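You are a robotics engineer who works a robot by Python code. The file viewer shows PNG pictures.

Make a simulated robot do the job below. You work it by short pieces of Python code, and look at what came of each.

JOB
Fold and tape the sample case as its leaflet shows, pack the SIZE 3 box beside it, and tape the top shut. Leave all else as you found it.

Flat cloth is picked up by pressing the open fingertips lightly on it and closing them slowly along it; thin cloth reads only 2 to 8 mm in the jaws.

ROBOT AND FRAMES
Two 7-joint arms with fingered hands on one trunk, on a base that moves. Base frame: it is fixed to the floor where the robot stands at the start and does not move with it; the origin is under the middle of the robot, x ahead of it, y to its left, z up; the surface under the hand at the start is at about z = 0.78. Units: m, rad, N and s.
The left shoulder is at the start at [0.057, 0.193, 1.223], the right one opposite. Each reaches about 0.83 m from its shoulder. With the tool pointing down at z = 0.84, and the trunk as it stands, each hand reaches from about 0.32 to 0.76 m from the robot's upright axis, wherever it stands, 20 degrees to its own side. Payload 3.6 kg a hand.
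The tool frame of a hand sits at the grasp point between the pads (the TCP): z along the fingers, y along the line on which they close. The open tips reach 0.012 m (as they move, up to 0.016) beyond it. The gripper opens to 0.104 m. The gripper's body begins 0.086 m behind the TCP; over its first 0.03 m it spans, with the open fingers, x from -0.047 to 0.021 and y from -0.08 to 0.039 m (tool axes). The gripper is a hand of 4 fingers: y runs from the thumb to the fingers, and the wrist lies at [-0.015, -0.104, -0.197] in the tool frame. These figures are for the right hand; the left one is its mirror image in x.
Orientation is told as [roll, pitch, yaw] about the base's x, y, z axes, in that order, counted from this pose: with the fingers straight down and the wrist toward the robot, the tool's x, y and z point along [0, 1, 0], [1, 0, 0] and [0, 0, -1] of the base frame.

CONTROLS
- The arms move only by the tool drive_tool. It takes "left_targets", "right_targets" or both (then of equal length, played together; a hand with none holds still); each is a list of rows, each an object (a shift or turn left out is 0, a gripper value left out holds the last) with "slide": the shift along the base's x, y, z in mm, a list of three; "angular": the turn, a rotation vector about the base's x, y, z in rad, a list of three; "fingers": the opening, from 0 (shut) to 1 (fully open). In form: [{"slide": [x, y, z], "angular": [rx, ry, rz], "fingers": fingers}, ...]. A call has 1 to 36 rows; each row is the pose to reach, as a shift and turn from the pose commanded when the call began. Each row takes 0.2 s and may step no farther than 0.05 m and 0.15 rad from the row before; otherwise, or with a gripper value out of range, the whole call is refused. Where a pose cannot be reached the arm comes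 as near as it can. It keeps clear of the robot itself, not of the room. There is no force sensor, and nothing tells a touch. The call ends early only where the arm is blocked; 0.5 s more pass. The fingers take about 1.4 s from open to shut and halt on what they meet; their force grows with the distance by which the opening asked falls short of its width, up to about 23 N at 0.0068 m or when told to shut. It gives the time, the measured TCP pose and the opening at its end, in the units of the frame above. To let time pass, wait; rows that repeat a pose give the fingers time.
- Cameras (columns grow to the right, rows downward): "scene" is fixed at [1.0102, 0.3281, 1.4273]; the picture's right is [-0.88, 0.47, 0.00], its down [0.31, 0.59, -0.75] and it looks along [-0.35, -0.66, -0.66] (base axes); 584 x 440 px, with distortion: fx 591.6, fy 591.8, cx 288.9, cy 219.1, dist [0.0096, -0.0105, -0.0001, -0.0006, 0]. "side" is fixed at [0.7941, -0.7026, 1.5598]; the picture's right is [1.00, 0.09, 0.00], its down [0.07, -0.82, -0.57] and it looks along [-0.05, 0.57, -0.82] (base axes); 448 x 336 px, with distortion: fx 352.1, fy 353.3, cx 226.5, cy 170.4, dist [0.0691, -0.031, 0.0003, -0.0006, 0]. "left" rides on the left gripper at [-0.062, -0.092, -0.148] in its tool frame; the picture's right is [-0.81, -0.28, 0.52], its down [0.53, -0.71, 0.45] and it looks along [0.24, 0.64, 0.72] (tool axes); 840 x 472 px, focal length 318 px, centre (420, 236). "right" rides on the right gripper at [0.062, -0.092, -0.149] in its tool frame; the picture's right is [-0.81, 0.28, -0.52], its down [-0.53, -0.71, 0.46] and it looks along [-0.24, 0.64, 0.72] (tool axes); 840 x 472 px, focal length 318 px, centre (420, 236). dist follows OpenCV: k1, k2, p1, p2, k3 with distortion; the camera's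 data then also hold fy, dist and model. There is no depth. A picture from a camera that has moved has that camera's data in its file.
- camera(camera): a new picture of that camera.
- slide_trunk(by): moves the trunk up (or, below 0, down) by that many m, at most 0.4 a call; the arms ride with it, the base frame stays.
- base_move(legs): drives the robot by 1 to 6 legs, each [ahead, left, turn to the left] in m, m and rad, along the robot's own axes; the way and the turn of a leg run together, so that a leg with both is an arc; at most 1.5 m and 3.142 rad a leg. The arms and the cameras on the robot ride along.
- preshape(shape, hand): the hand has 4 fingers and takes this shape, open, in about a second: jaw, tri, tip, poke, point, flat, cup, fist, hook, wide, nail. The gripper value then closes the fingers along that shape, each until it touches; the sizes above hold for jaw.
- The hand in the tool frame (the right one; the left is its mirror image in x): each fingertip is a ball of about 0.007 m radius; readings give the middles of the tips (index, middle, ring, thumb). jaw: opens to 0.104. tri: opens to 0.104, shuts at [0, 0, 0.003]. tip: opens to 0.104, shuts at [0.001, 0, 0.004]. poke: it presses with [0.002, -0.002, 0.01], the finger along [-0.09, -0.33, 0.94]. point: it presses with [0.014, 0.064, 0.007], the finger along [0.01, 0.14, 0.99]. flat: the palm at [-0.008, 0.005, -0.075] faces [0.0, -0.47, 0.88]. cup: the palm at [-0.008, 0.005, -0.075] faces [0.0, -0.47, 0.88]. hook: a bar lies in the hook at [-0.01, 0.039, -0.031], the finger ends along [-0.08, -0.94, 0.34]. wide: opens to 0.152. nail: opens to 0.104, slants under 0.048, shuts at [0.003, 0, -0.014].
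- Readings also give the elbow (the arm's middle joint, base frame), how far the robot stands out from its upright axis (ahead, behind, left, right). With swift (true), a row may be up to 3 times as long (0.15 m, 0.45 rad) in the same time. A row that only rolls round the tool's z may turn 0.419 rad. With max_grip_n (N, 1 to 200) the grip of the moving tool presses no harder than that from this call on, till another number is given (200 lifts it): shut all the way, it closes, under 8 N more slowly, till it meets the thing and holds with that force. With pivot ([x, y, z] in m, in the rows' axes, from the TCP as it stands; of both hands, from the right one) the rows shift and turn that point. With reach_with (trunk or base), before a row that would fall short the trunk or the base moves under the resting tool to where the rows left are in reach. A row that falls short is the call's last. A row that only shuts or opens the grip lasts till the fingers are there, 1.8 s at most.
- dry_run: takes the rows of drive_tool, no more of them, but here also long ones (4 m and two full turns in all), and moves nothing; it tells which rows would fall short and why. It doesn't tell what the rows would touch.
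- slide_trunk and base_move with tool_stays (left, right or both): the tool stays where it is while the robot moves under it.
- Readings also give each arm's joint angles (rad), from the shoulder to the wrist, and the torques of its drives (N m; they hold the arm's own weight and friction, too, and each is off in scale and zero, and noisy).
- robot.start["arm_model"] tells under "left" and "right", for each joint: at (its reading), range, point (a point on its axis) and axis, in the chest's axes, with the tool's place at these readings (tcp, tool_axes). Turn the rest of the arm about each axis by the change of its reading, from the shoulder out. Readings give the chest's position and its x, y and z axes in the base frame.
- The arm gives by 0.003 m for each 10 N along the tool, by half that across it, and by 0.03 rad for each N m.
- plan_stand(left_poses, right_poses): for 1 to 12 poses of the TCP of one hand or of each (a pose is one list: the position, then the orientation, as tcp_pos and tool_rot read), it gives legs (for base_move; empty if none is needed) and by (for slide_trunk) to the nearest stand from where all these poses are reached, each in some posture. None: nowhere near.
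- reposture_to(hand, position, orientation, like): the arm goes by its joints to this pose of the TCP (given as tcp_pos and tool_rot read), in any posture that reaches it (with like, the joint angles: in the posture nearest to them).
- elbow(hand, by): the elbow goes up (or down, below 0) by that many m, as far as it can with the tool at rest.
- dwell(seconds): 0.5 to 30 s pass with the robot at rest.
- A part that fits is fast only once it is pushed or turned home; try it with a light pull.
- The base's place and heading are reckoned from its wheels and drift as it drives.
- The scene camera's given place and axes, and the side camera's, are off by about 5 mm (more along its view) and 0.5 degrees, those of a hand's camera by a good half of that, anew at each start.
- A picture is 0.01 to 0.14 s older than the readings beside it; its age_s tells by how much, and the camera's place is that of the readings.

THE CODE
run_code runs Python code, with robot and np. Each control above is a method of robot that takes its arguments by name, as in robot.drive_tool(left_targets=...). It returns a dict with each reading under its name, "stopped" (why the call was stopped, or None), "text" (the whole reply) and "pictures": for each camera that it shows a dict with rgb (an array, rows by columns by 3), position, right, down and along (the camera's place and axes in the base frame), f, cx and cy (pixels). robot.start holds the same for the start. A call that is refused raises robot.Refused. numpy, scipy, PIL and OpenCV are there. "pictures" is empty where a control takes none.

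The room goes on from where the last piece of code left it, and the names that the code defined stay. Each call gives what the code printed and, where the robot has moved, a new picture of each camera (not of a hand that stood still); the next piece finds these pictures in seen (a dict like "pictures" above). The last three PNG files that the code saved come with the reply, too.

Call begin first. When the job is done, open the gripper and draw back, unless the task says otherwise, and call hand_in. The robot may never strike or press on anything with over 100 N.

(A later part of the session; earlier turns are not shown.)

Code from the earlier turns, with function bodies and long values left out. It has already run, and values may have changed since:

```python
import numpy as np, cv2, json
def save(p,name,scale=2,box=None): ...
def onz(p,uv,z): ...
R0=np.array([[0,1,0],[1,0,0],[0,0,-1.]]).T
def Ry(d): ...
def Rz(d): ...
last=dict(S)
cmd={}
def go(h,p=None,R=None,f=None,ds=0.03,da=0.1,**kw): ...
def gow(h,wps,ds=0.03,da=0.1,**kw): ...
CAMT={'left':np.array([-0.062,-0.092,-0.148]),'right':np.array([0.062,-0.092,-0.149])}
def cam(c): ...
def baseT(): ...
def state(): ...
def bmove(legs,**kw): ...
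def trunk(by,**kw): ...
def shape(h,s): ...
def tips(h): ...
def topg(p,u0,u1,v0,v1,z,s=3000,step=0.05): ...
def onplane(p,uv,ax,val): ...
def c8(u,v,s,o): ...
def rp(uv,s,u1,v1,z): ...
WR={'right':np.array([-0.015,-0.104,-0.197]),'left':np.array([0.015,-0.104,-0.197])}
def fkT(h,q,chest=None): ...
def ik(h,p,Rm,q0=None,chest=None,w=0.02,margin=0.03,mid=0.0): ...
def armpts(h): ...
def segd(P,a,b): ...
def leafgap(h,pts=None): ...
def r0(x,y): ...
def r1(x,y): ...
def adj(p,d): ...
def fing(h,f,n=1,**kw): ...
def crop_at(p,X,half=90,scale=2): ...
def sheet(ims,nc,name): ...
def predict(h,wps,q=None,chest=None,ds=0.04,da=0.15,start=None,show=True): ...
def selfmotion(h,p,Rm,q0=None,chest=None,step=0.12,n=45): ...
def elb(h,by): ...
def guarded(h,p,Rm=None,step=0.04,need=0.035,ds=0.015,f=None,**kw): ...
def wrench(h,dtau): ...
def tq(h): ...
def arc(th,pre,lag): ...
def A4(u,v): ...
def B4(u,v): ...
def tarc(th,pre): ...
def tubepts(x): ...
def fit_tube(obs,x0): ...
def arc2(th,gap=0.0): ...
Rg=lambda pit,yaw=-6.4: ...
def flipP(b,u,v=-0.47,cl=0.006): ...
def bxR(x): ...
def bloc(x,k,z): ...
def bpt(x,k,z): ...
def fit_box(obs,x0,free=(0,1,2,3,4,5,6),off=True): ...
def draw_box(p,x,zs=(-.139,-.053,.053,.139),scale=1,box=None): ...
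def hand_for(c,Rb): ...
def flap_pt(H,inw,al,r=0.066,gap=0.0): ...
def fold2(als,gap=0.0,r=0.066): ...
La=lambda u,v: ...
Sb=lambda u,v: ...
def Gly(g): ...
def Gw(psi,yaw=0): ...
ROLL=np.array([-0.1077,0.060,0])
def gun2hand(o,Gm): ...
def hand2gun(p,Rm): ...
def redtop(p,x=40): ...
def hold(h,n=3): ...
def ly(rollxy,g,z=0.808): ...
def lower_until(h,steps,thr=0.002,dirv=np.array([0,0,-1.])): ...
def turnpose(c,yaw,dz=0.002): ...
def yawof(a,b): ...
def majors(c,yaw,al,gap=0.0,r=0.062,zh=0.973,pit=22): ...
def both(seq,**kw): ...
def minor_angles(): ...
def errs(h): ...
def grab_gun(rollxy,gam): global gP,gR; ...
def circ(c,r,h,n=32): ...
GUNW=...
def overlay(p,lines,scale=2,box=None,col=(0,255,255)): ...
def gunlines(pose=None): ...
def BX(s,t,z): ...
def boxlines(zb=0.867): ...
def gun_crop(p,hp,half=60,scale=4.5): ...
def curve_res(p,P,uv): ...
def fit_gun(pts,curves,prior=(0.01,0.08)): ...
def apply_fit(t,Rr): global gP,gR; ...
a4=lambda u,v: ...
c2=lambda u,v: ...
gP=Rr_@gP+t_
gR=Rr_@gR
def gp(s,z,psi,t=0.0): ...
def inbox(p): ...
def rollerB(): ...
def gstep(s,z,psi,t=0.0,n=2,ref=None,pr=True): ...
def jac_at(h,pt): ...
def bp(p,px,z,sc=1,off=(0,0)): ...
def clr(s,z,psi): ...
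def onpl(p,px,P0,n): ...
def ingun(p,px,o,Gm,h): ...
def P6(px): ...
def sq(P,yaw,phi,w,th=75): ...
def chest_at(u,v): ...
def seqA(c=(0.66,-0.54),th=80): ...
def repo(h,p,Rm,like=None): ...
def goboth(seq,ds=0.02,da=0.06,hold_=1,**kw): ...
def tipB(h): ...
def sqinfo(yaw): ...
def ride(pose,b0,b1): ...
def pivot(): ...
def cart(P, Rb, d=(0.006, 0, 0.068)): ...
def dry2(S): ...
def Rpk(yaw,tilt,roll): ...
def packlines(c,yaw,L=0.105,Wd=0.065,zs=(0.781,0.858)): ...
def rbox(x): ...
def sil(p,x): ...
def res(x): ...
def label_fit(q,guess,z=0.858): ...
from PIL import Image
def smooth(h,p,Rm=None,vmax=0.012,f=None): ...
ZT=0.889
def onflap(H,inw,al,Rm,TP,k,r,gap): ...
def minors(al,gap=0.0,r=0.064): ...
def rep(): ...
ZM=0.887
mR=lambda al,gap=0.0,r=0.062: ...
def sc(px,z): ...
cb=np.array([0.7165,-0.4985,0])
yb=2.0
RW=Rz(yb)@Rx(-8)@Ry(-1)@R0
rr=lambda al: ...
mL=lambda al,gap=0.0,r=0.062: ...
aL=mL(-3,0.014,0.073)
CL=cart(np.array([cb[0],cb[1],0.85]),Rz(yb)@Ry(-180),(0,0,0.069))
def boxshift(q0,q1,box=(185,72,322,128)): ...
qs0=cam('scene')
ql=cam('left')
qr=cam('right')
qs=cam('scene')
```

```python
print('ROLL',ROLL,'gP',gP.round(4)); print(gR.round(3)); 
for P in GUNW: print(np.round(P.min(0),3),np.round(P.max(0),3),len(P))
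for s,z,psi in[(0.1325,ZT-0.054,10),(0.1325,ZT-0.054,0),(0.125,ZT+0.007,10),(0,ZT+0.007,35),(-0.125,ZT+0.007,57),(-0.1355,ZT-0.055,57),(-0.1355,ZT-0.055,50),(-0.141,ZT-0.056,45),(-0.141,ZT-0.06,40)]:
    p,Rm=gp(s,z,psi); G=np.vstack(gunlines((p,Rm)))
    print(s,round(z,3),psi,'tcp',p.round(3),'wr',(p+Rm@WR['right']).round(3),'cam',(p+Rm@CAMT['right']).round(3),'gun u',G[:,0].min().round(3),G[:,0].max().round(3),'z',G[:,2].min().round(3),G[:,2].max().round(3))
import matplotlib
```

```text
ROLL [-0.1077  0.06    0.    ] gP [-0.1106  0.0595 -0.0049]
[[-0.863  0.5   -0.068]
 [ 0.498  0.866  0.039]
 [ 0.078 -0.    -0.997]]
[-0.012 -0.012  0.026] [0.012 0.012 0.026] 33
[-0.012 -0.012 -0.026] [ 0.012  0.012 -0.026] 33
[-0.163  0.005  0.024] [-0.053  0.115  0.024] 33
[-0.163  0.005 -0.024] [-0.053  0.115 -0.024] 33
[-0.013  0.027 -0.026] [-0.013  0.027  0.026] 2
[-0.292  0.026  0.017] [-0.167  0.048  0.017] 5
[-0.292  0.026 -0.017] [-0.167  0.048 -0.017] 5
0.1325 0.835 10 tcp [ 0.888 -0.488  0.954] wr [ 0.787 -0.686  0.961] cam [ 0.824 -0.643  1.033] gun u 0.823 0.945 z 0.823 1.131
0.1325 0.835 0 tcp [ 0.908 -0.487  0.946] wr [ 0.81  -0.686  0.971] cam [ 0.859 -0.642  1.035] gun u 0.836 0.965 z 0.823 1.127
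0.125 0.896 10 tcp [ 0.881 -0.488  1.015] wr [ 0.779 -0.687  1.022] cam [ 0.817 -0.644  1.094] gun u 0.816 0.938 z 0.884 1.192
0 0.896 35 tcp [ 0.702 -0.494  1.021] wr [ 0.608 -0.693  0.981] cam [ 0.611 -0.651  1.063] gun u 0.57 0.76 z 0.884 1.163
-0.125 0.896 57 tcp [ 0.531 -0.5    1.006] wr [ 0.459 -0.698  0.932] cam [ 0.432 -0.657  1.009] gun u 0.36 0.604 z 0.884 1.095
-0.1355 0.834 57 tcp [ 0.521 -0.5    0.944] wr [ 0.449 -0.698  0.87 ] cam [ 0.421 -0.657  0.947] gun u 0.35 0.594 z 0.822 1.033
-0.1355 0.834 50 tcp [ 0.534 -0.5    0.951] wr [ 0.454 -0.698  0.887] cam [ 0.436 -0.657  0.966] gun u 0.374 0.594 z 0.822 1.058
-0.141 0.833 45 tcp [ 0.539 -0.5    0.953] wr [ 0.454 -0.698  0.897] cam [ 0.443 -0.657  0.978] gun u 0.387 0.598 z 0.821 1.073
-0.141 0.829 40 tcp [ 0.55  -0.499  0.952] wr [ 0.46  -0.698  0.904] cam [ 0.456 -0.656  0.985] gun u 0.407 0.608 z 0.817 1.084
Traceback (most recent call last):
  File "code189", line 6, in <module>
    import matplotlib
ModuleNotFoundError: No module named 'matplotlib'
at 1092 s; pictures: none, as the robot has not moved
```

```python
def simtape(bu,bv,c,y,dz=0,back=0.06,show=True):
    global cb,yb
    keep=(cb.copy(),yb); cb=np.array([*c,0.]); yb=y
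    ch=chest_at(bu,bv); ch=(ch[0]+[0,0,dz],ch[1]); RG_=Rz(69)@R0
    q,ep,er,el=ik('right',np.array([0.745,-0.773,0.93]),RG_,[2.24,1.05,-2.17,1.43,-0.71,0.96,1.96],ch); print('pick',q.round(2),round(ep,4))
    wp=[(np.array([0.745,-0.773,0.805]),RG_),(np.array([0.725,-0.773,0.955]),RG_),gun2hand([0.80,-0.68,0.92],Gw(35)),gp(0.165,ZT+0.02,10,-0.1),gp(0.16,ZT-0.054,10),gp(0.1325,ZT-0.054,10),gp(0.125,ZT+0.007,10),gp(0.06,ZT+0.007,25),gp(0,ZT+0.007,38)]
    q=predict('right',wp,q=q,chest=ch,start=(np.array([0.745,-0.773,0.93]),RG_))
    ch=(ch[0]-[back,0,0],ch[1])
    predict('right',[gp(-0.06,ZT+0.007,48),gp(-0.125,ZT+0.007,52),gp(-0.1355,ZT-0.055,50),gp(-0.141,ZT-0.06,40),gp(-0.17,ZT-0.05,48)],q=q,chest=ch,start=wp[-1])
    cb,yb=keep
simtape(0.23,-0.47,(0.718,-0.50),2)
simtape(0.23,-0.47,(0.70,-0.53),-5)
```

```text
pick [ 2.1   1.04 -2.16  1.38 -0.7   0.84  1.82] 0.0001
right [ 0.745 -0.773  0.805] err 0.000 q [ 1.73  0.89 -2.06  1.12 -0.54  0.74  1.53] el [ 0.49 -0.89  1.17] wr [ 0.72 -0.88  1.  ] leaf [0.574 0.706 0.645 0.694]
right [ 0.725 -0.773  0.955] err 0.000 q [ 2.22  1.11 -2.21  1.51 -0.76  0.85  1.9 ] el [ 0.44 -0.93  1.26] wr [ 0.7  -0.88  1.15] leaf [0.574 0.711 0.631 0.692]
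right [ 0.7853 -0.6751  1.0447] err 0.000 q [ 1.58  1.05 -1.79  1.34  0.69  0.89  2.21] el [ 0.45 -0.92  1.16] wr [ 0.68 -0.87  1.01] leaf [0.574 0.702 0.551 0.692]
right [ 0.9255 -0.5879  1.0283] err 0.000 q [ 1.74  0.47 -2.05  0.6   0.59  0.9   2.97] el [ 0.56 -0.78  1.16] wr [ 0.82 -0.79  1.04] leaf [0.568 0.611 0.543 0.668]
right [ 0.9171 -0.4882  0.9543] err 0.000 q [ 1.56  0.21 -1.99  0.39  0.64  0.84  2.86] el [ 0.56 -0.7   1.1 ] wr [ 0.82 -0.69  0.96] leaf [0.519 0.525 0.474 0.573]
right [ 0.8896 -0.4891  0.9543] err 0.000 q [ 1.59  0.4  -1.92  0.8   0.69  0.66  2.67] el [ 0.56 -0.76  1.12] wr [ 0.79 -0.69  0.96] leaf [0.558 0.554 0.456 0.561]
right [ 0.8821 -0.4894  1.0153] err 0.000 q [ 1.72  0.54 -1.91  1.1   0.71  0.51  2.66] el [ 0.55 -0.8   1.16] wr [ 0.78 -0.69  1.02] leaf [0.568 0.552 0.444 0.559]
right [ 0.7849 -0.4928  1.0214] err 0.000 q [ 1.39  0.8  -1.52  1.56  0.8   0.38  2.04] el [ 0.48 -0.87  1.11] wr [ 0.69 -0.69  1.  ] leaf [0.574 0.528 0.389 0.521]
right [ 0.6966 -0.4959  1.0198] err 0.000 q [ 1.06  0.92 -1.29  1.82  0.83  0.44  1.62] el [ 0.42 -0.9   1.07] wr [ 0.6  -0.69  0.98] leaf [0.574 0.52  0.352 0.505]
right [ 0.6155 -0.4987  1.0142] err 0.000 q [ 1.    0.91 -1.28  1.8   0.75  0.58  1.51] el [ 0.35 -0.89  1.06] wr [ 0.53 -0.7   0.95] leaf [0.602 0.518 0.335 0.504]
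right [ 0.5424 -0.5012  1.011 ] err 0.000 q [ 0.81  1.   -1.24  1.98  0.77  0.64  1.29] el [ 0.31 -0.91  1.06] wr [ 0.46 -0.7   0.94] leaf [0.602 0.518 0.331 0.51 ]
right [ 0.5359 -0.5015  0.9507] err 0.000 q [ 0.78  0.92 -1.31  1.8   0.7   0.75  1.33] el [ 0.31 -0.9   1.04] wr [ 0.46 -0.7   0.89] leaf [0.602 0.52  0.332 0.512]
right [ 0.5514 -0.5009  0.952 ] err 0.000 q [ 0.81  0.95 -1.31  1.85  0.79  0.62  1.41] el [ 0.31 -0.9   1.05] wr [ 0.46 -0.7   0.9 ] leaf [0.602 0.52  0.333 0.511]
right [ 0.5055 -0.5025  0.9572] err 0.000 q [ 0.7   0.98 -1.29  1.91  0.74  0.72  1.26] el [ 0.29 -0.91  1.05] wr [ 0.42 -0.7   0.9 ] leaf [0.602 0.521 0.332 0.514]
pick [ 2.1   1.04 -2.16  1.38 -0.7   0.84  1.82] 0.0001
right [ 0.745 -0.773  0.805] err 0.000 q [ 1.73  0.89 -2.06  1.12 -0.54  0.74  1.53] el [ 0.49 -0.89  1.17] wr [ 0.72 -0.88  1.  ] leaf [0.574 0.706 0.645 0.694]
right [ 0.725 -0.773  0.955] err 0.000 q [ 2.22  1.11 -2.21  1.51 -0.76  0.85  1.9 ] el [ 0.44 -0.93  1.26] wr [ 0.7  -0.88  1.15] leaf [0.574 0.711 0.631 0.692]
right [ 0.7853 -0.6751  1.0447] err 0.000 q [ 1.58  1.05 -1.79  1.34  0.69  0.89  2.21] el [ 0.45 -0.92  1.16] wr [ 0.68 -0.87  1.01] leaf [0.574 0.702 0.551 0.692]
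right [ 0.8953 -0.6426  1.0283] err 0.000 q [ 1.77  0.76 -1.99  1.02  0.64  0.68  2.79] el [ 0.52 -0.86  1.18] wr [ 0.77 -0.83  1.04] leaf [0.574 0.671 0.556 0.687]
right [ 0.899  -0.5425  0.9543] err 0.000 q [ 1.57  0.52 -1.85  0.9   0.74  0.59  2.59] el [ 0.54 -0.8   1.12] wr [ 0.77 -0.73  0.96] leaf [0.57  0.587 0.502 0.597]
right [ 0.8716 -0.5401  0.9543] err 0.000 q [ 1.53  0.63 -1.79  1.1   0.78  0.5   2.46] el [ 0.52 -0.83  1.12] wr [ 0.75 -0.73  0.96] leaf [0.574 0.58  0.484 0.583]
right [ 0.8642 -0.5395  1.0153] err 0.000 q [ 1.64  0.75 -1.76  1.33  0.81  0.36  2.46] el [ 0.51 -0.86  1.15] wr [ 0.74 -0.72  1.02] leaf [0.574 0.572 0.472 0.582]
right [ 0.7673 -0.531   1.0214] err 0.000 q [ 1.15  0.92 -1.26  1.73  0.93  0.27  1.81] el [ 0.43 -0.9   1.09] wr [ 0.64 -0.72  1.  ] leaf [0.574 0.545 0.413 0.538]
right [ 0.6793 -0.5233  1.0198] err 0.000 q [ 0.78  0.97 -1.03  1.95  0.94  0.37  1.41] el [ 0.37 -0.91  1.06] wr [ 0.56 -0.71  0.98] leaf [0.574 0.531 0.373 0.518]
right [ 0.5984 -0.5162  1.0142] err 0.000 q [ 0.74  0.95 -1.05  1.93  0.84  0.51  1.32] el [ 0.31 -0.9   1.05] wr [ 0.49 -0.7   0.95] leaf [0.602 0.523 0.35  0.513]
right [ 0.5255 -0.5098  1.011 ] err 0.000 q [ 0.53  1.   -1.01  2.08  0.83  0.59  1.11] el [ 0.26 -0.92  1.05] wr [ 0.42 -0.7   0.94] leaf [0.602 0.521 0.34  0.514]
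right [ 0.5191 -0.5093  0.9507] err 0.000 q [ 0.53  0.93 -1.11  1.9   0.74  0.71  1.17] el [ 0.26 -0.9   1.03] wr [ 0.42 -0.7   0.89] leaf [0.602 0.518 0.34  0.511]
right [ 0.5345 -0.5106  0.952 ] err 0.000 q [ 0.54  0.95 -1.08  1.95  0.86  0.57  1.23] el [ 0.27 -0.9   1.03] wr [ 0.42 -0.7   0.9 ] leaf [0.602 0.518 0.341 0.511]
right [ 0.4888 -0.5066  0.9572] err 0.000 q [ 0.44  0.97 -1.09  2.    0.78  0.69  1.1 ] el [ 0.25 -0.91  1.04] wr [ 0.38 -0.69  0.9 ] leaf [0.602 0.518 0.337 0.513]
at 1092 s; pictures: none, as the robot has not moved
```

```python
qs0=cam('scene')
def shiftboth(d,ds=0.003):
    d=np.array(d); goboth([((cmd['left'][0]+d,cmd['left'][1]),(cmd['right'][0]+d,cmd['right'][1]))],ds=ds)
go('left',cmd['left'][0]+[0,0,-0.002])
shiftboth([-0.005,-0.012,0]); rep(); print(boxshift(qs0,cam('scene')))
ql=cam('left'); qr=cam('right'); qs=cam('scene')
Image.fromarray(overlay(ql,CL,2)).save('a.png'); save(qr,'b.png',3,(240,0,720,300))
```

```text
left at [ 0.6715 -0.3789  0.9144] err mm [ 2.5 -4.   4.8] deg [-1.5 -1.1 -0.1] op 0.0
L (array([ 3.9, -0.6,  3.6]), 1.8) [-3.5  1.6 -2.1] R (array([2.4, 4.7, 4.5]), 1.8) [-2.7 -3.4  1.5]
[[-2.4, -6.2, 0.97], [-2.2, -5.4, 0.98]]
at 1095 s; pictures: scene, right, left, side, a.png, b.png
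```

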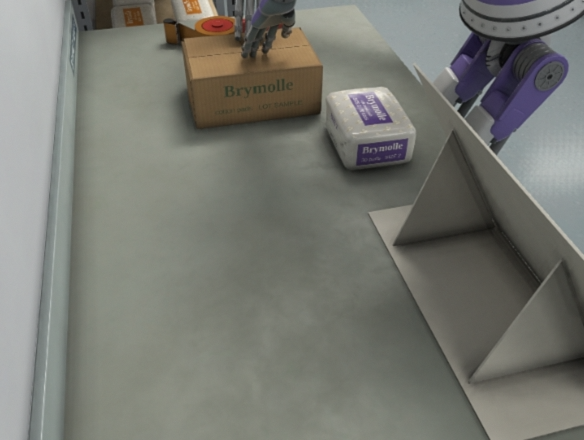

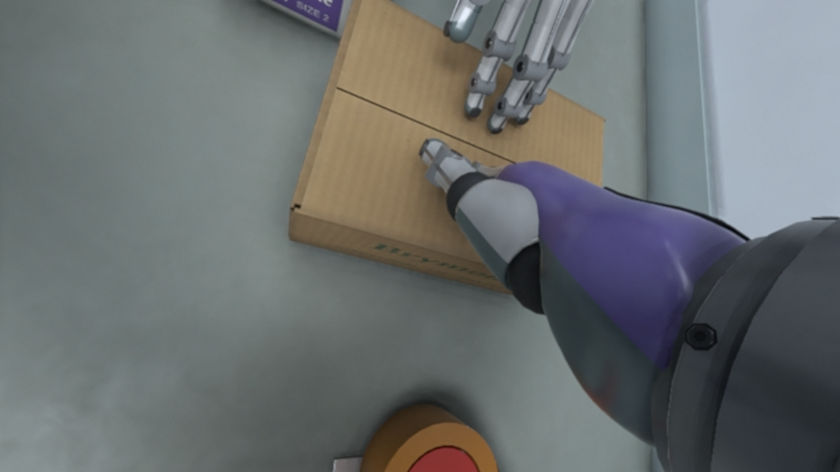

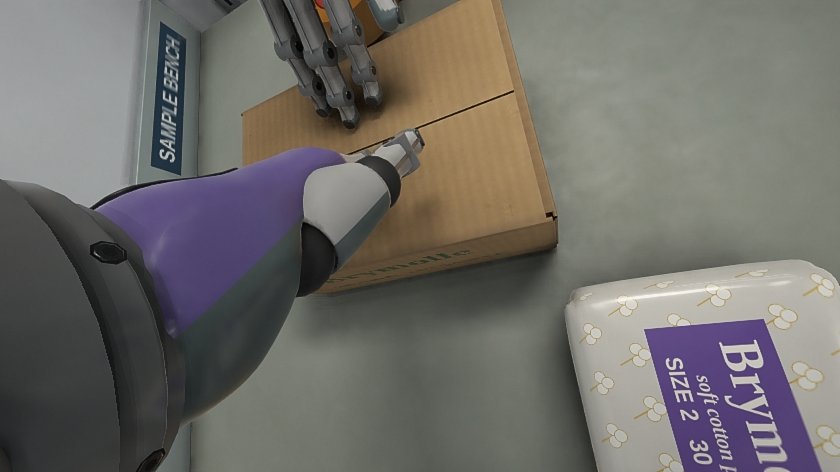

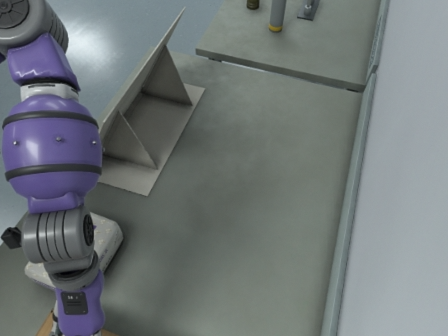

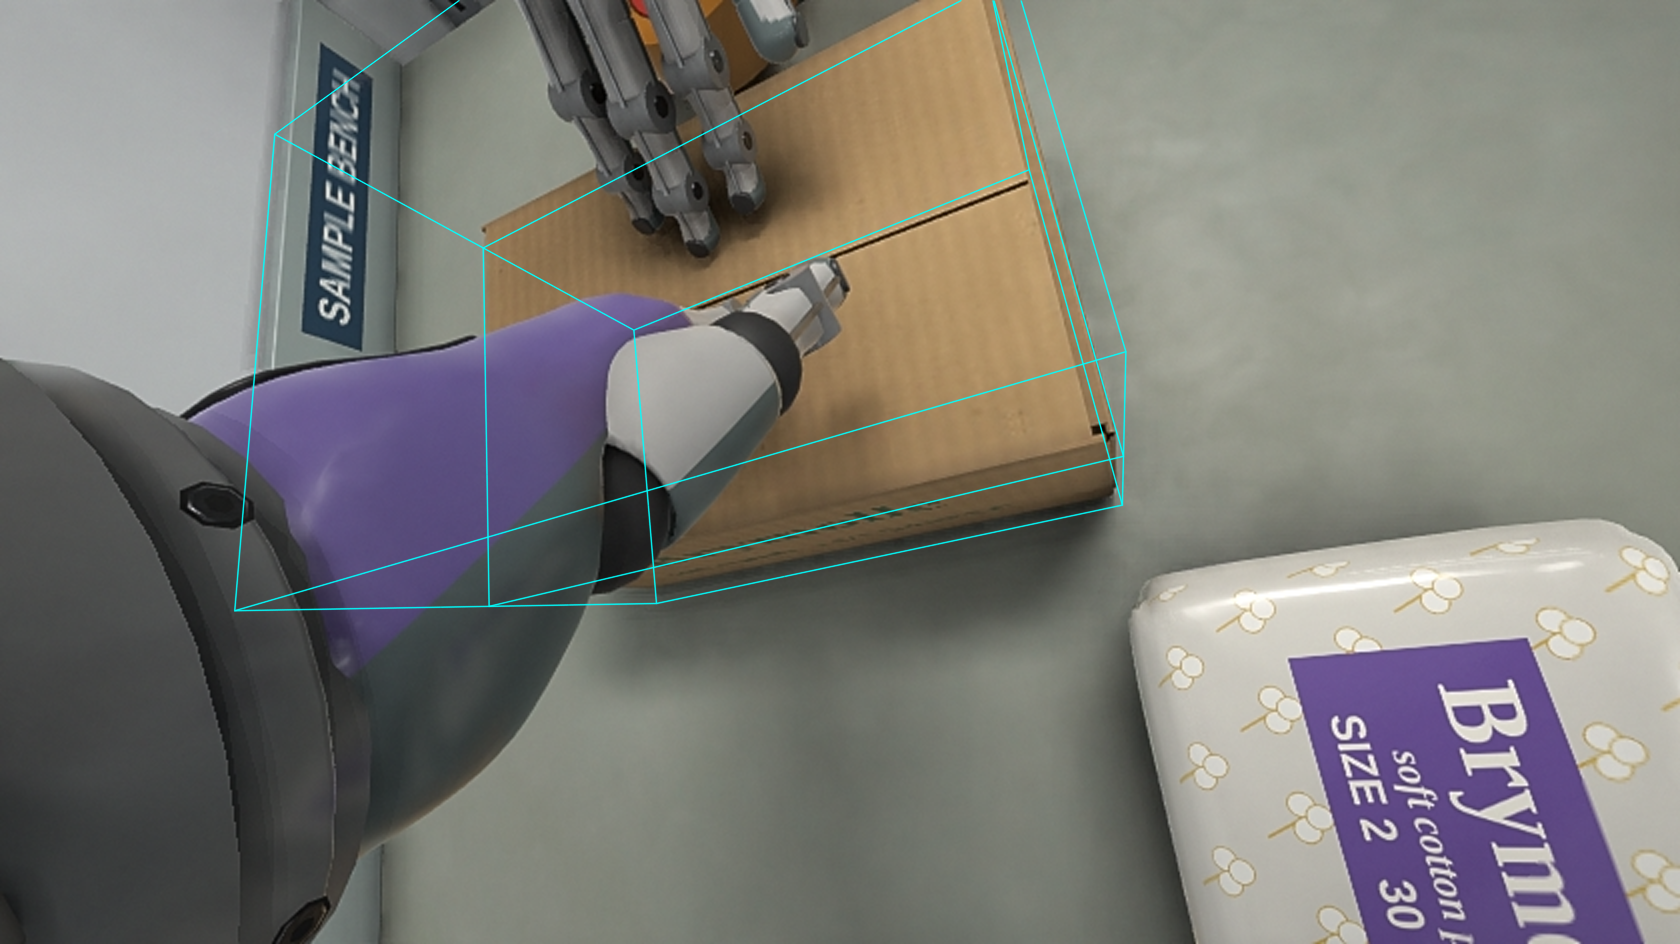

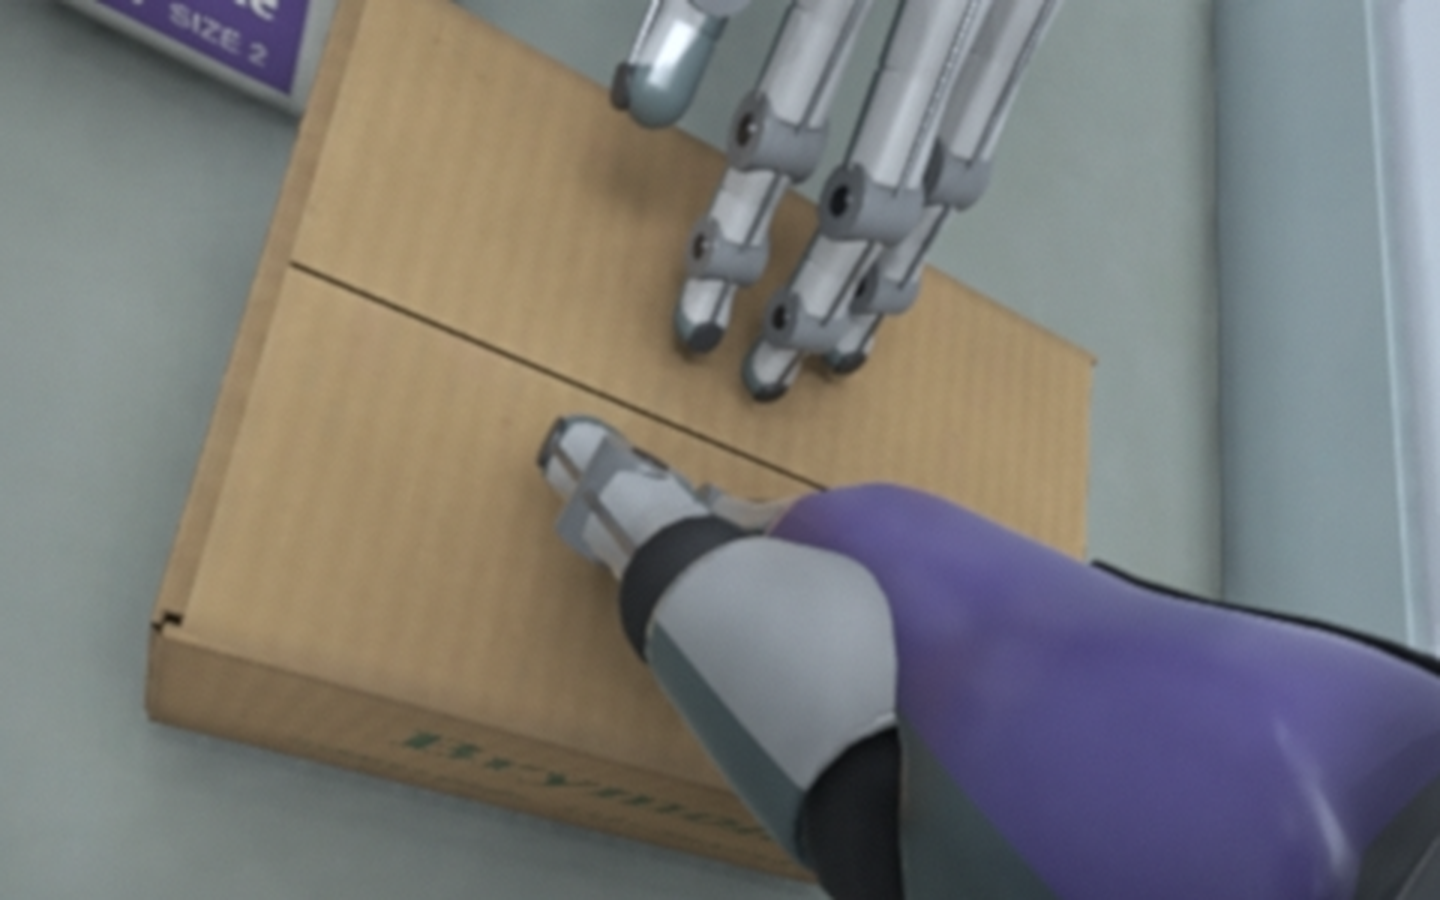

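```python
def moveboth(d,ang,c,ds=0.003):
    Rr=Rz(ang); f=lambda h:(c+np.array(d)+Rr@(cmd[h][0]-c),Rr@cmd[h][1]); goboth([(f('left'),f('right'))],ds=ds,da=0.015)
qs1=cam('scene')
moveboth([-0.006,-0.014,0],-3,np.array([0.715,-0.506,0])); rep(); print(boxshift(qs1,cam('scene'))); qs1=cam('scene')
moveboth([-0.006,-0.013,0],-3,np.array([0.709,-0.520,0])); rep(); print(boxshift(qs1,cam('scene')))
shiftboth([0.002,0.004,0]); rep()
ql=cam('left'); qr=cam('right'); qs=cam('scene')
Image.fromarray(overlay(ql,CL,2)).save('a.png'); save(qr,'b.png',3,(240,0,720,300)); save(qs,'c.png',4,(120,0,380,150))
```

```text
L (array([ 1.8, -1.6,  2.9]), 1.9) [-2.3  1.2 -4.1] R (array([3.2, 2.2, 4.5]), 1.9) [-3.1 -3.8  1.6]
[[-5.8, -15.3, 0.97], [-5.8, -14.5, 0.97]]
L (array([ 2.2, -1.3,  2. ]), 1.8) [-2.  -0.4 -2.2] R (array([3.1, 3.6, 3.7]), 1.9) [-4.  -2.3 -0.1]
[[-2.4, -9.2, 0.98], [-2.3, -8.3, 0.99]]
L (array([ 2. , -0.8,  3. ]), 0.8) [-3.6  4.7  2.9] R (array([1.7, 2.2, 5.5]), 1.8) [-2.8 -0.6 -1.4]
at 1099 s; pictures: scene, right, left, side, a.png, b.png, c.png
```

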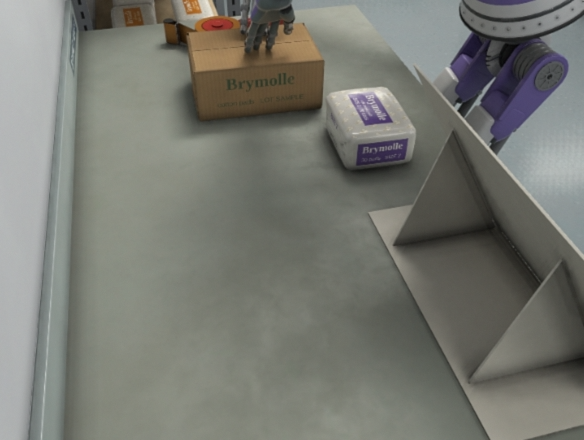

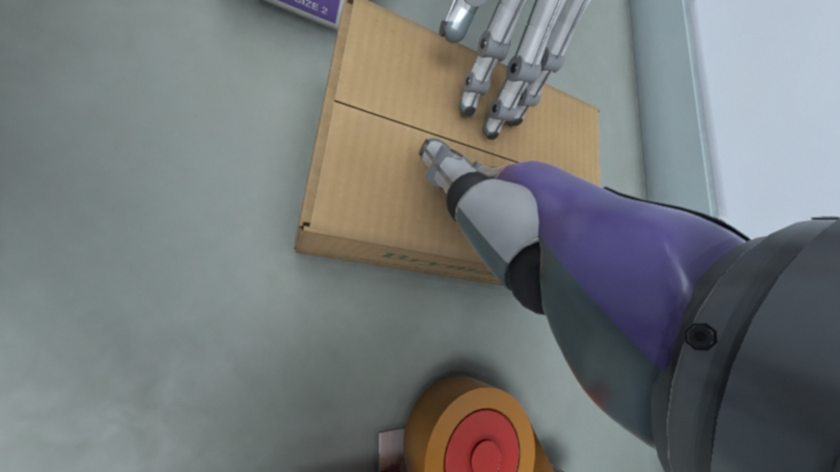

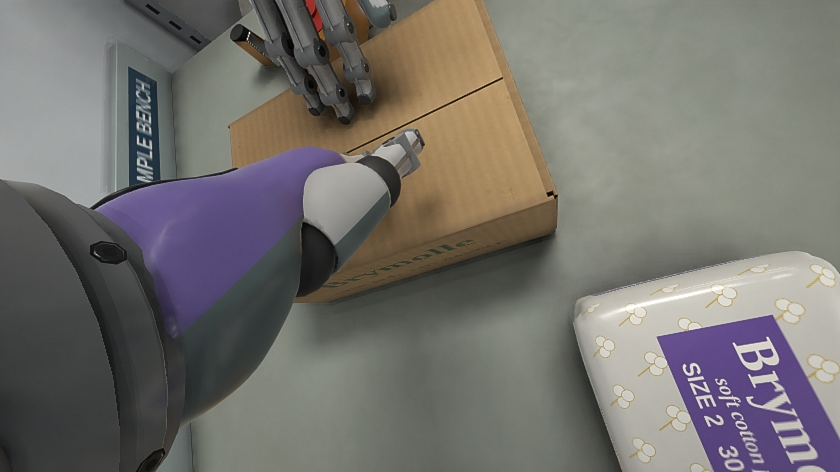

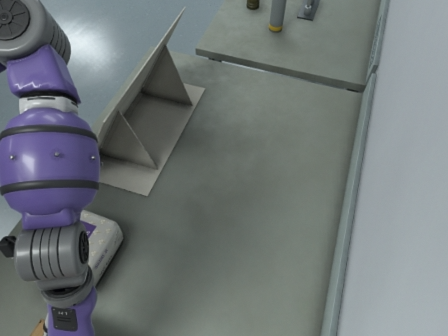

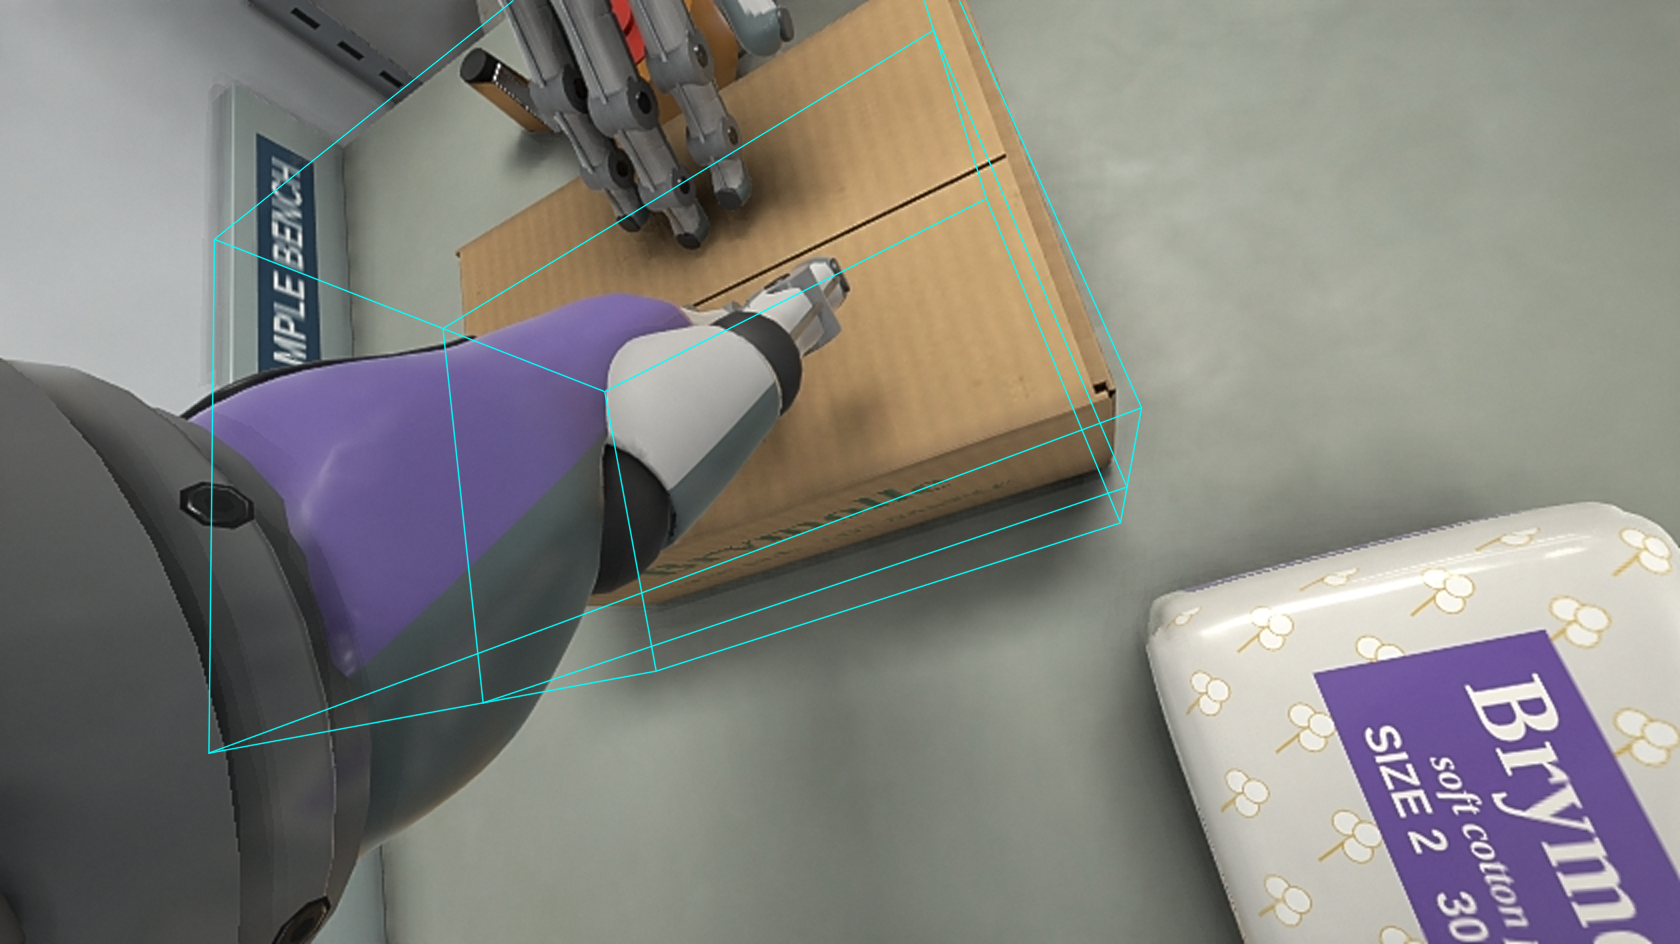

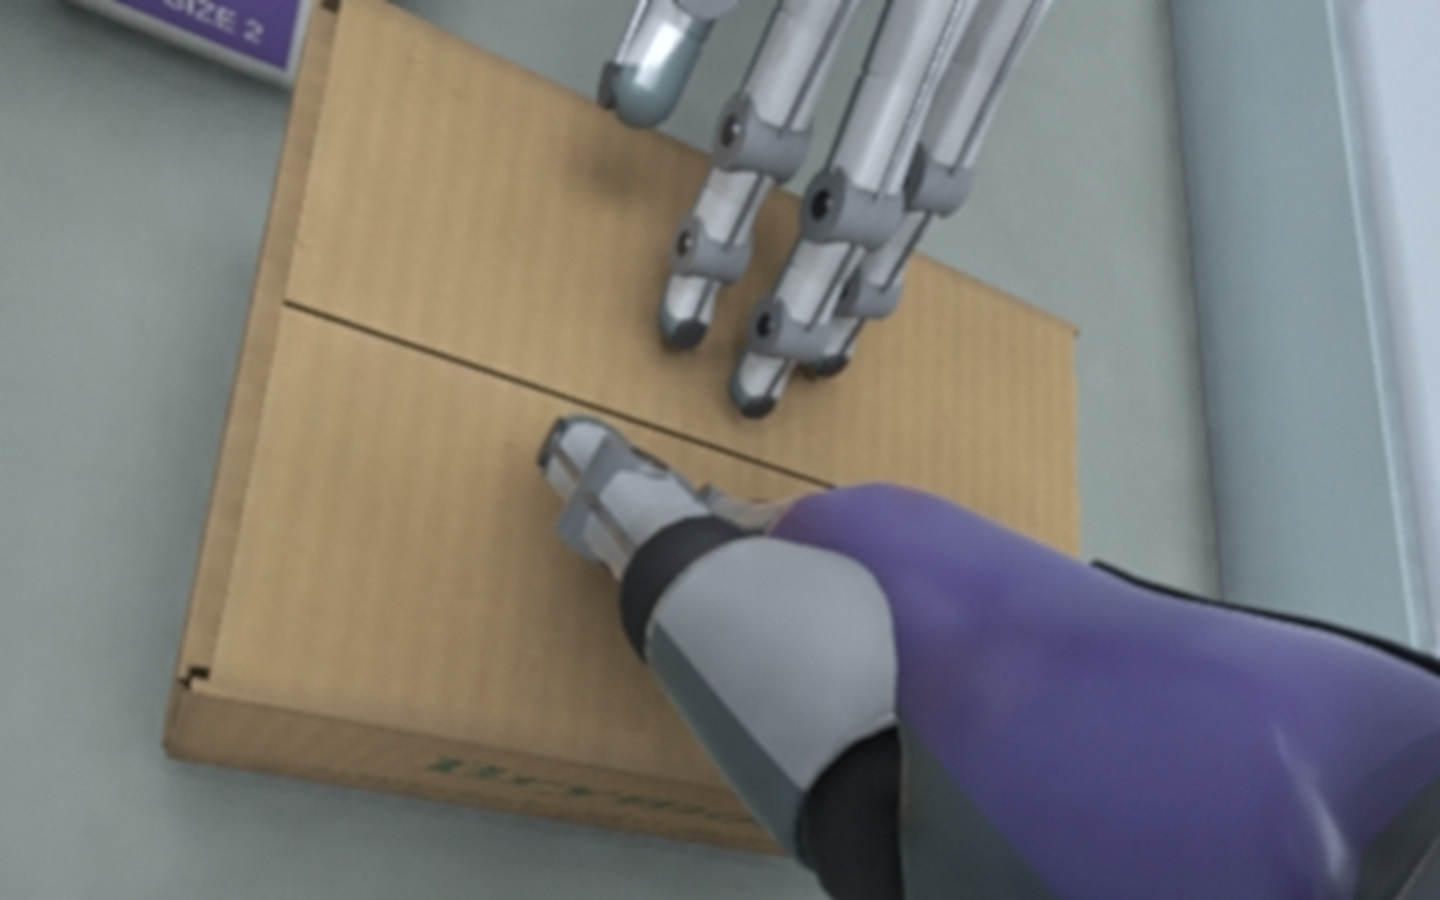

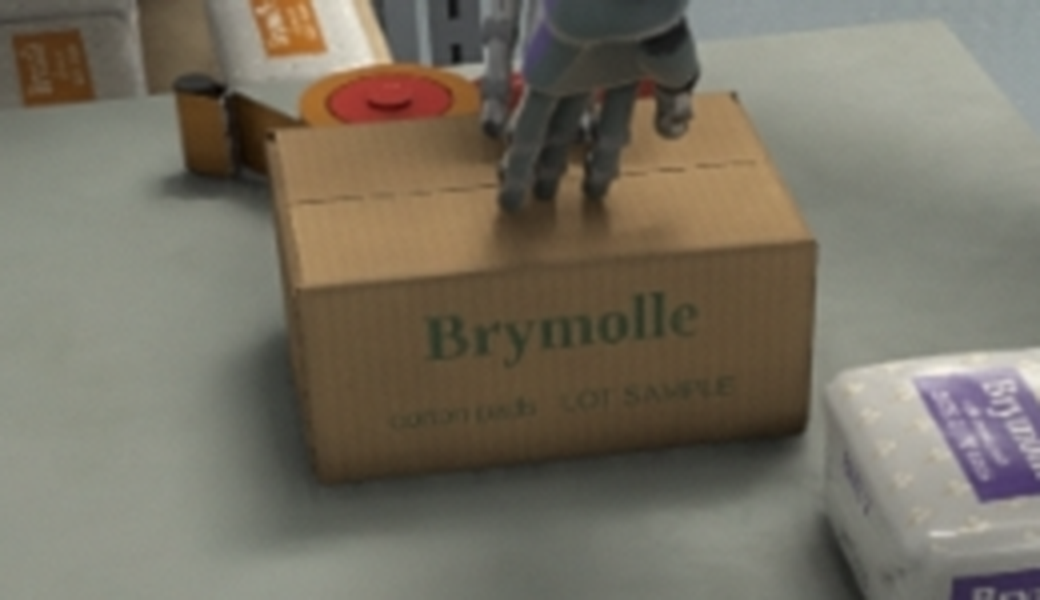

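```python
cb=np.array([0.707,-0.529,0]); yb=1.5
def upout(dz,dt): return ((cmd['left'][0]+[0,dt,dz],cmd['left'][1]),(cmd['right'][0]+[0,-dt,dz],cmd['right'][1]))
hold('left',10)
goboth([upout(0.012,0.0),upout(0.03,0.005),upout(0.05,0.015)],ds=0.006)
goboth([upout(0.09,0.03)],ds=0.025)
ql=cam('left'); qr=cam('right'); qs=cam('scene')
Image.fromarray(overlay(ql,boxlines(0.781),2)).save('a.png'); save(qr,'b.png',2); save(qs,'c.png',4,(120,0,380,150))
```

```text
at 1106 s; pictures: scene, right, left, side, a.png, b.png, c.png
```

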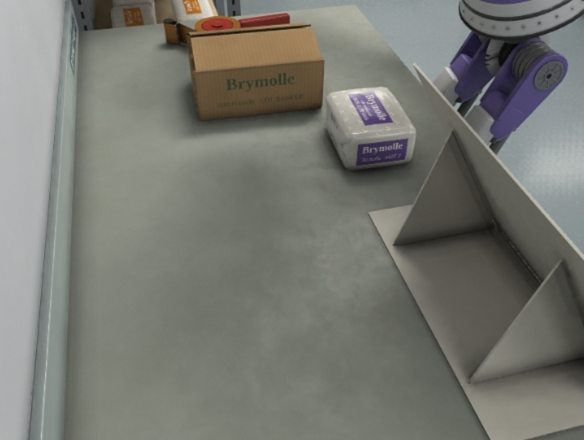

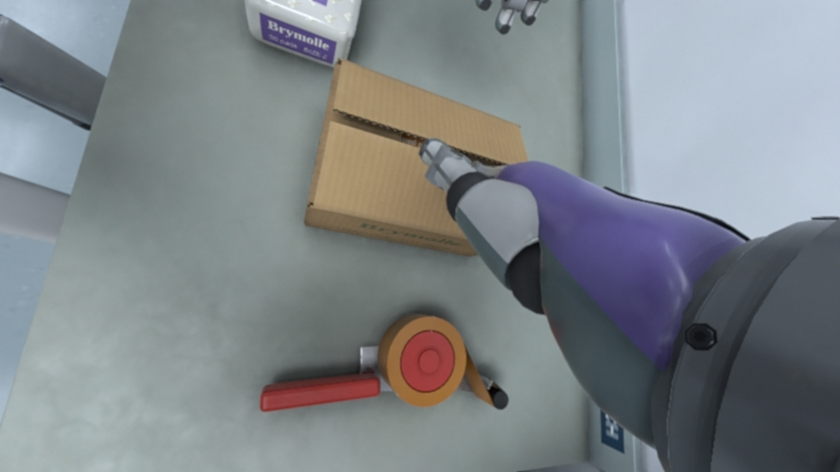

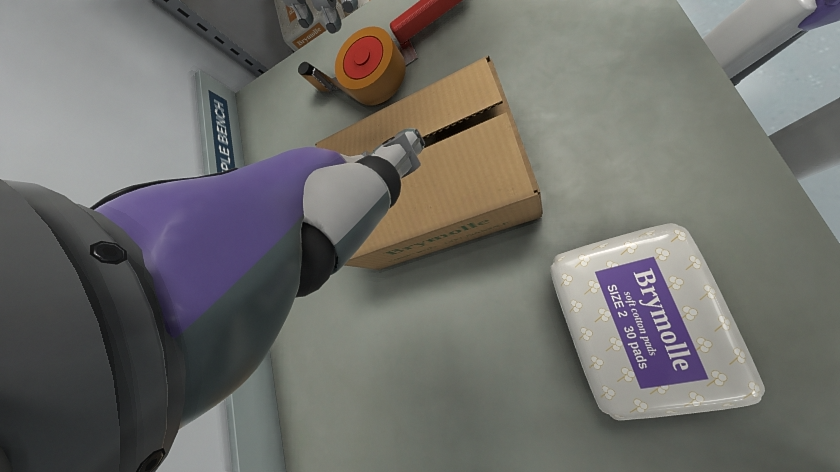

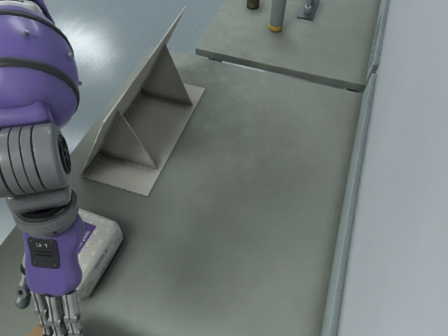

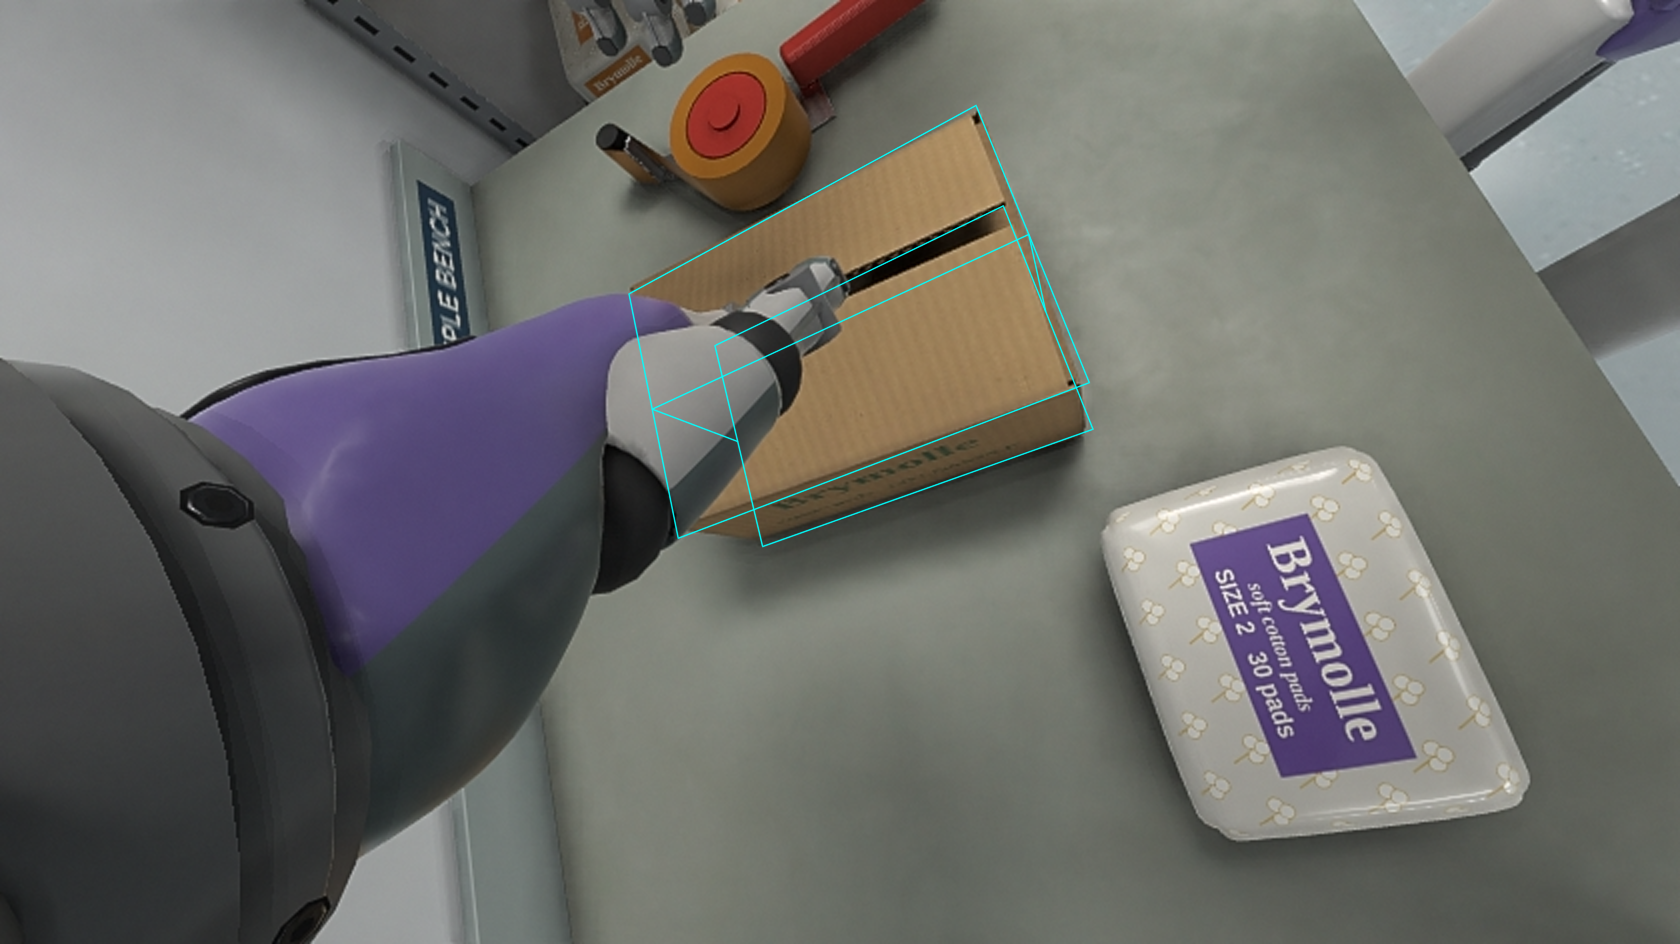

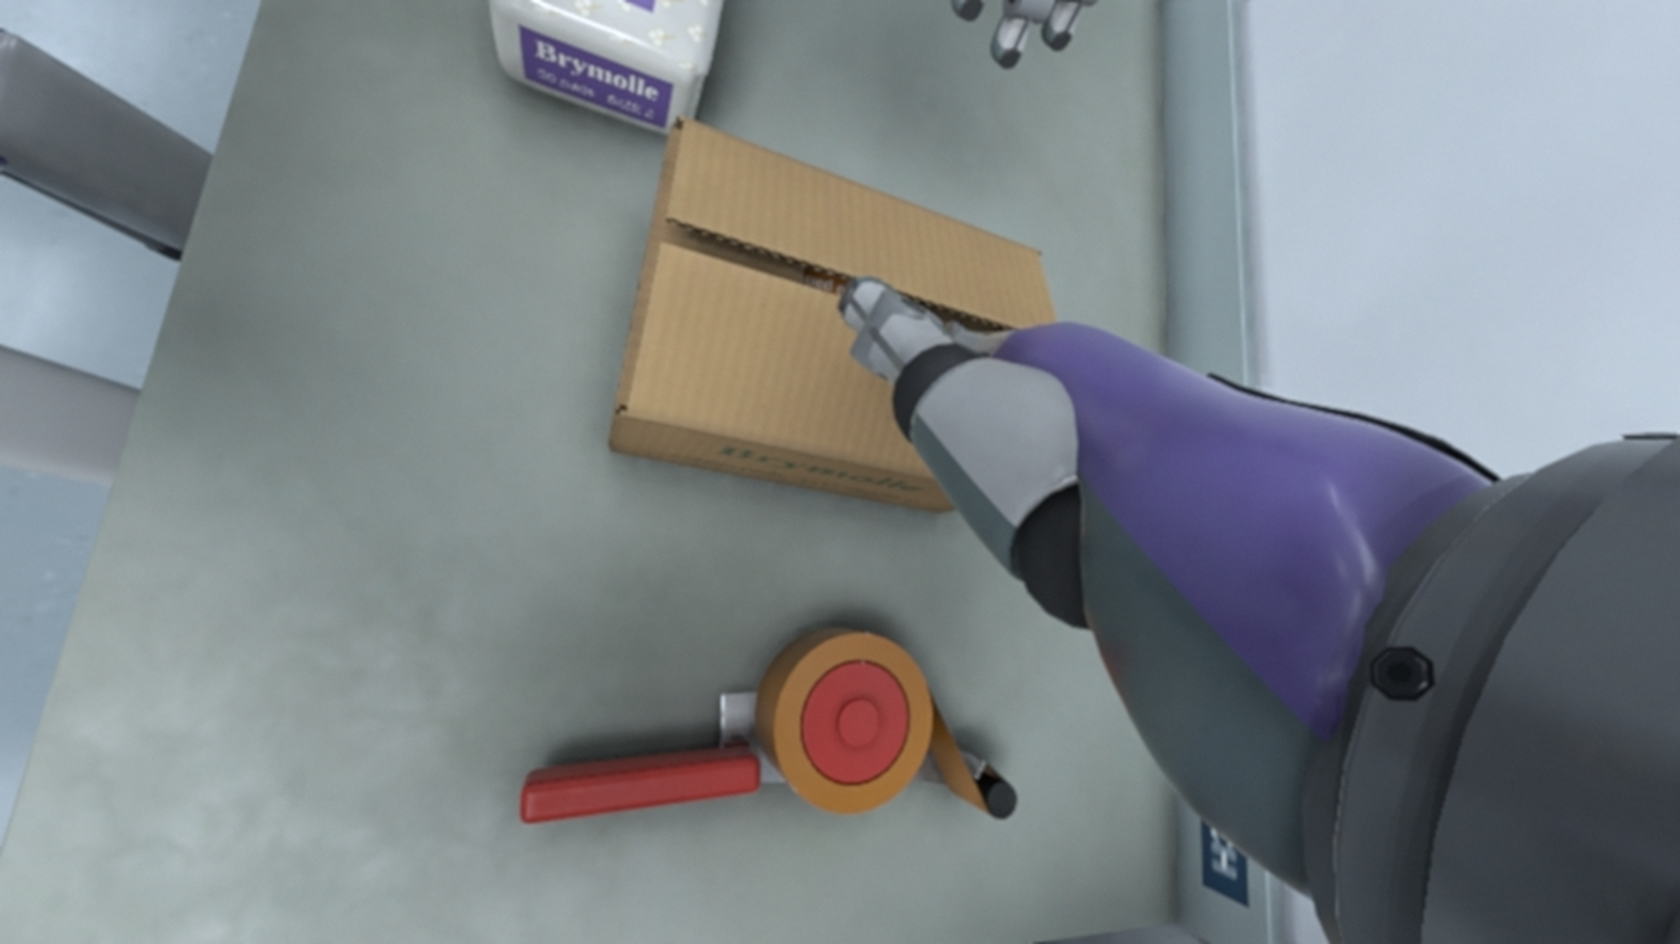

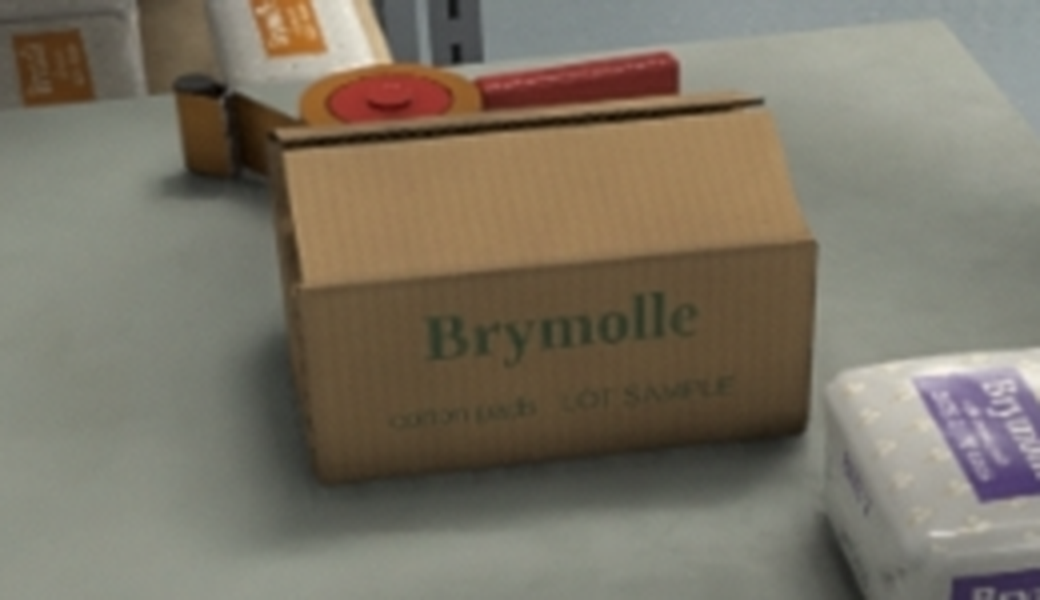

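```python
RH=Rz(yb-90)@R0
goboth([((np.array([0.76,-0.47,1.08]),Rpk(0,5,0)),(cmd['right'][0]+[0,-0.07,0.05],cmd['right'][1]))],ds=0.03,da=0.1)
shape('left','jaw'); fing('left',0.45); shape('right','wide')
b=baseT(); bmove([[0.227-b[0],-0.47-b[1],-b[2]]]); print(baseT(),leafgap('left'))
repo('right',np.array([0.745,-0.773,1.0]),Rz(69)@R0,like=[2.24,1.05,-2.17,1.43,-0.71,0.96,1.96])
state()
```

```text
[ 0.2282 -0.4738  0.0076] [0.174 0.178 0.279 0.256]
Traceback (most recent call last):
  File "code194", line 5, in <module>
    repo('right',np.array([0.745,-0.773,1.0]),Rz(69)@R0,like=[2.24,1.05,-2.17,1.43,-0.71,0.96,1.96])
    ~~~~^^^^^^^^^^^^^^^^^^^^^^^^^^^^^^^^^^^^^^^^^^^^^^^^^^^^^^^^^^^^^^^^^^^^^^^^^^^^^^^^^^^^^^^^^^^^
  File "code130", line 4, in repo
    r=upd(robot.reposture_to(hand=h,position=[float(x) for x in W(p)],orientation=[float(x) for x in R2rpy(RT@Rm)],**kw))
          ~~~~~~~~~~~~~~~~~~^^^^^^^^^^^^^^^^^^^^^^^^^^^^^^^^^^^^^^^^^^^^^^^^^^^^^^^^^^^^^^^^^^^^^^^^^^^^^^^^^^^^^^^^^^^^
Refused: it found no way there; nothing moved
at 1113 s; pictures: scene, right, left, side
```

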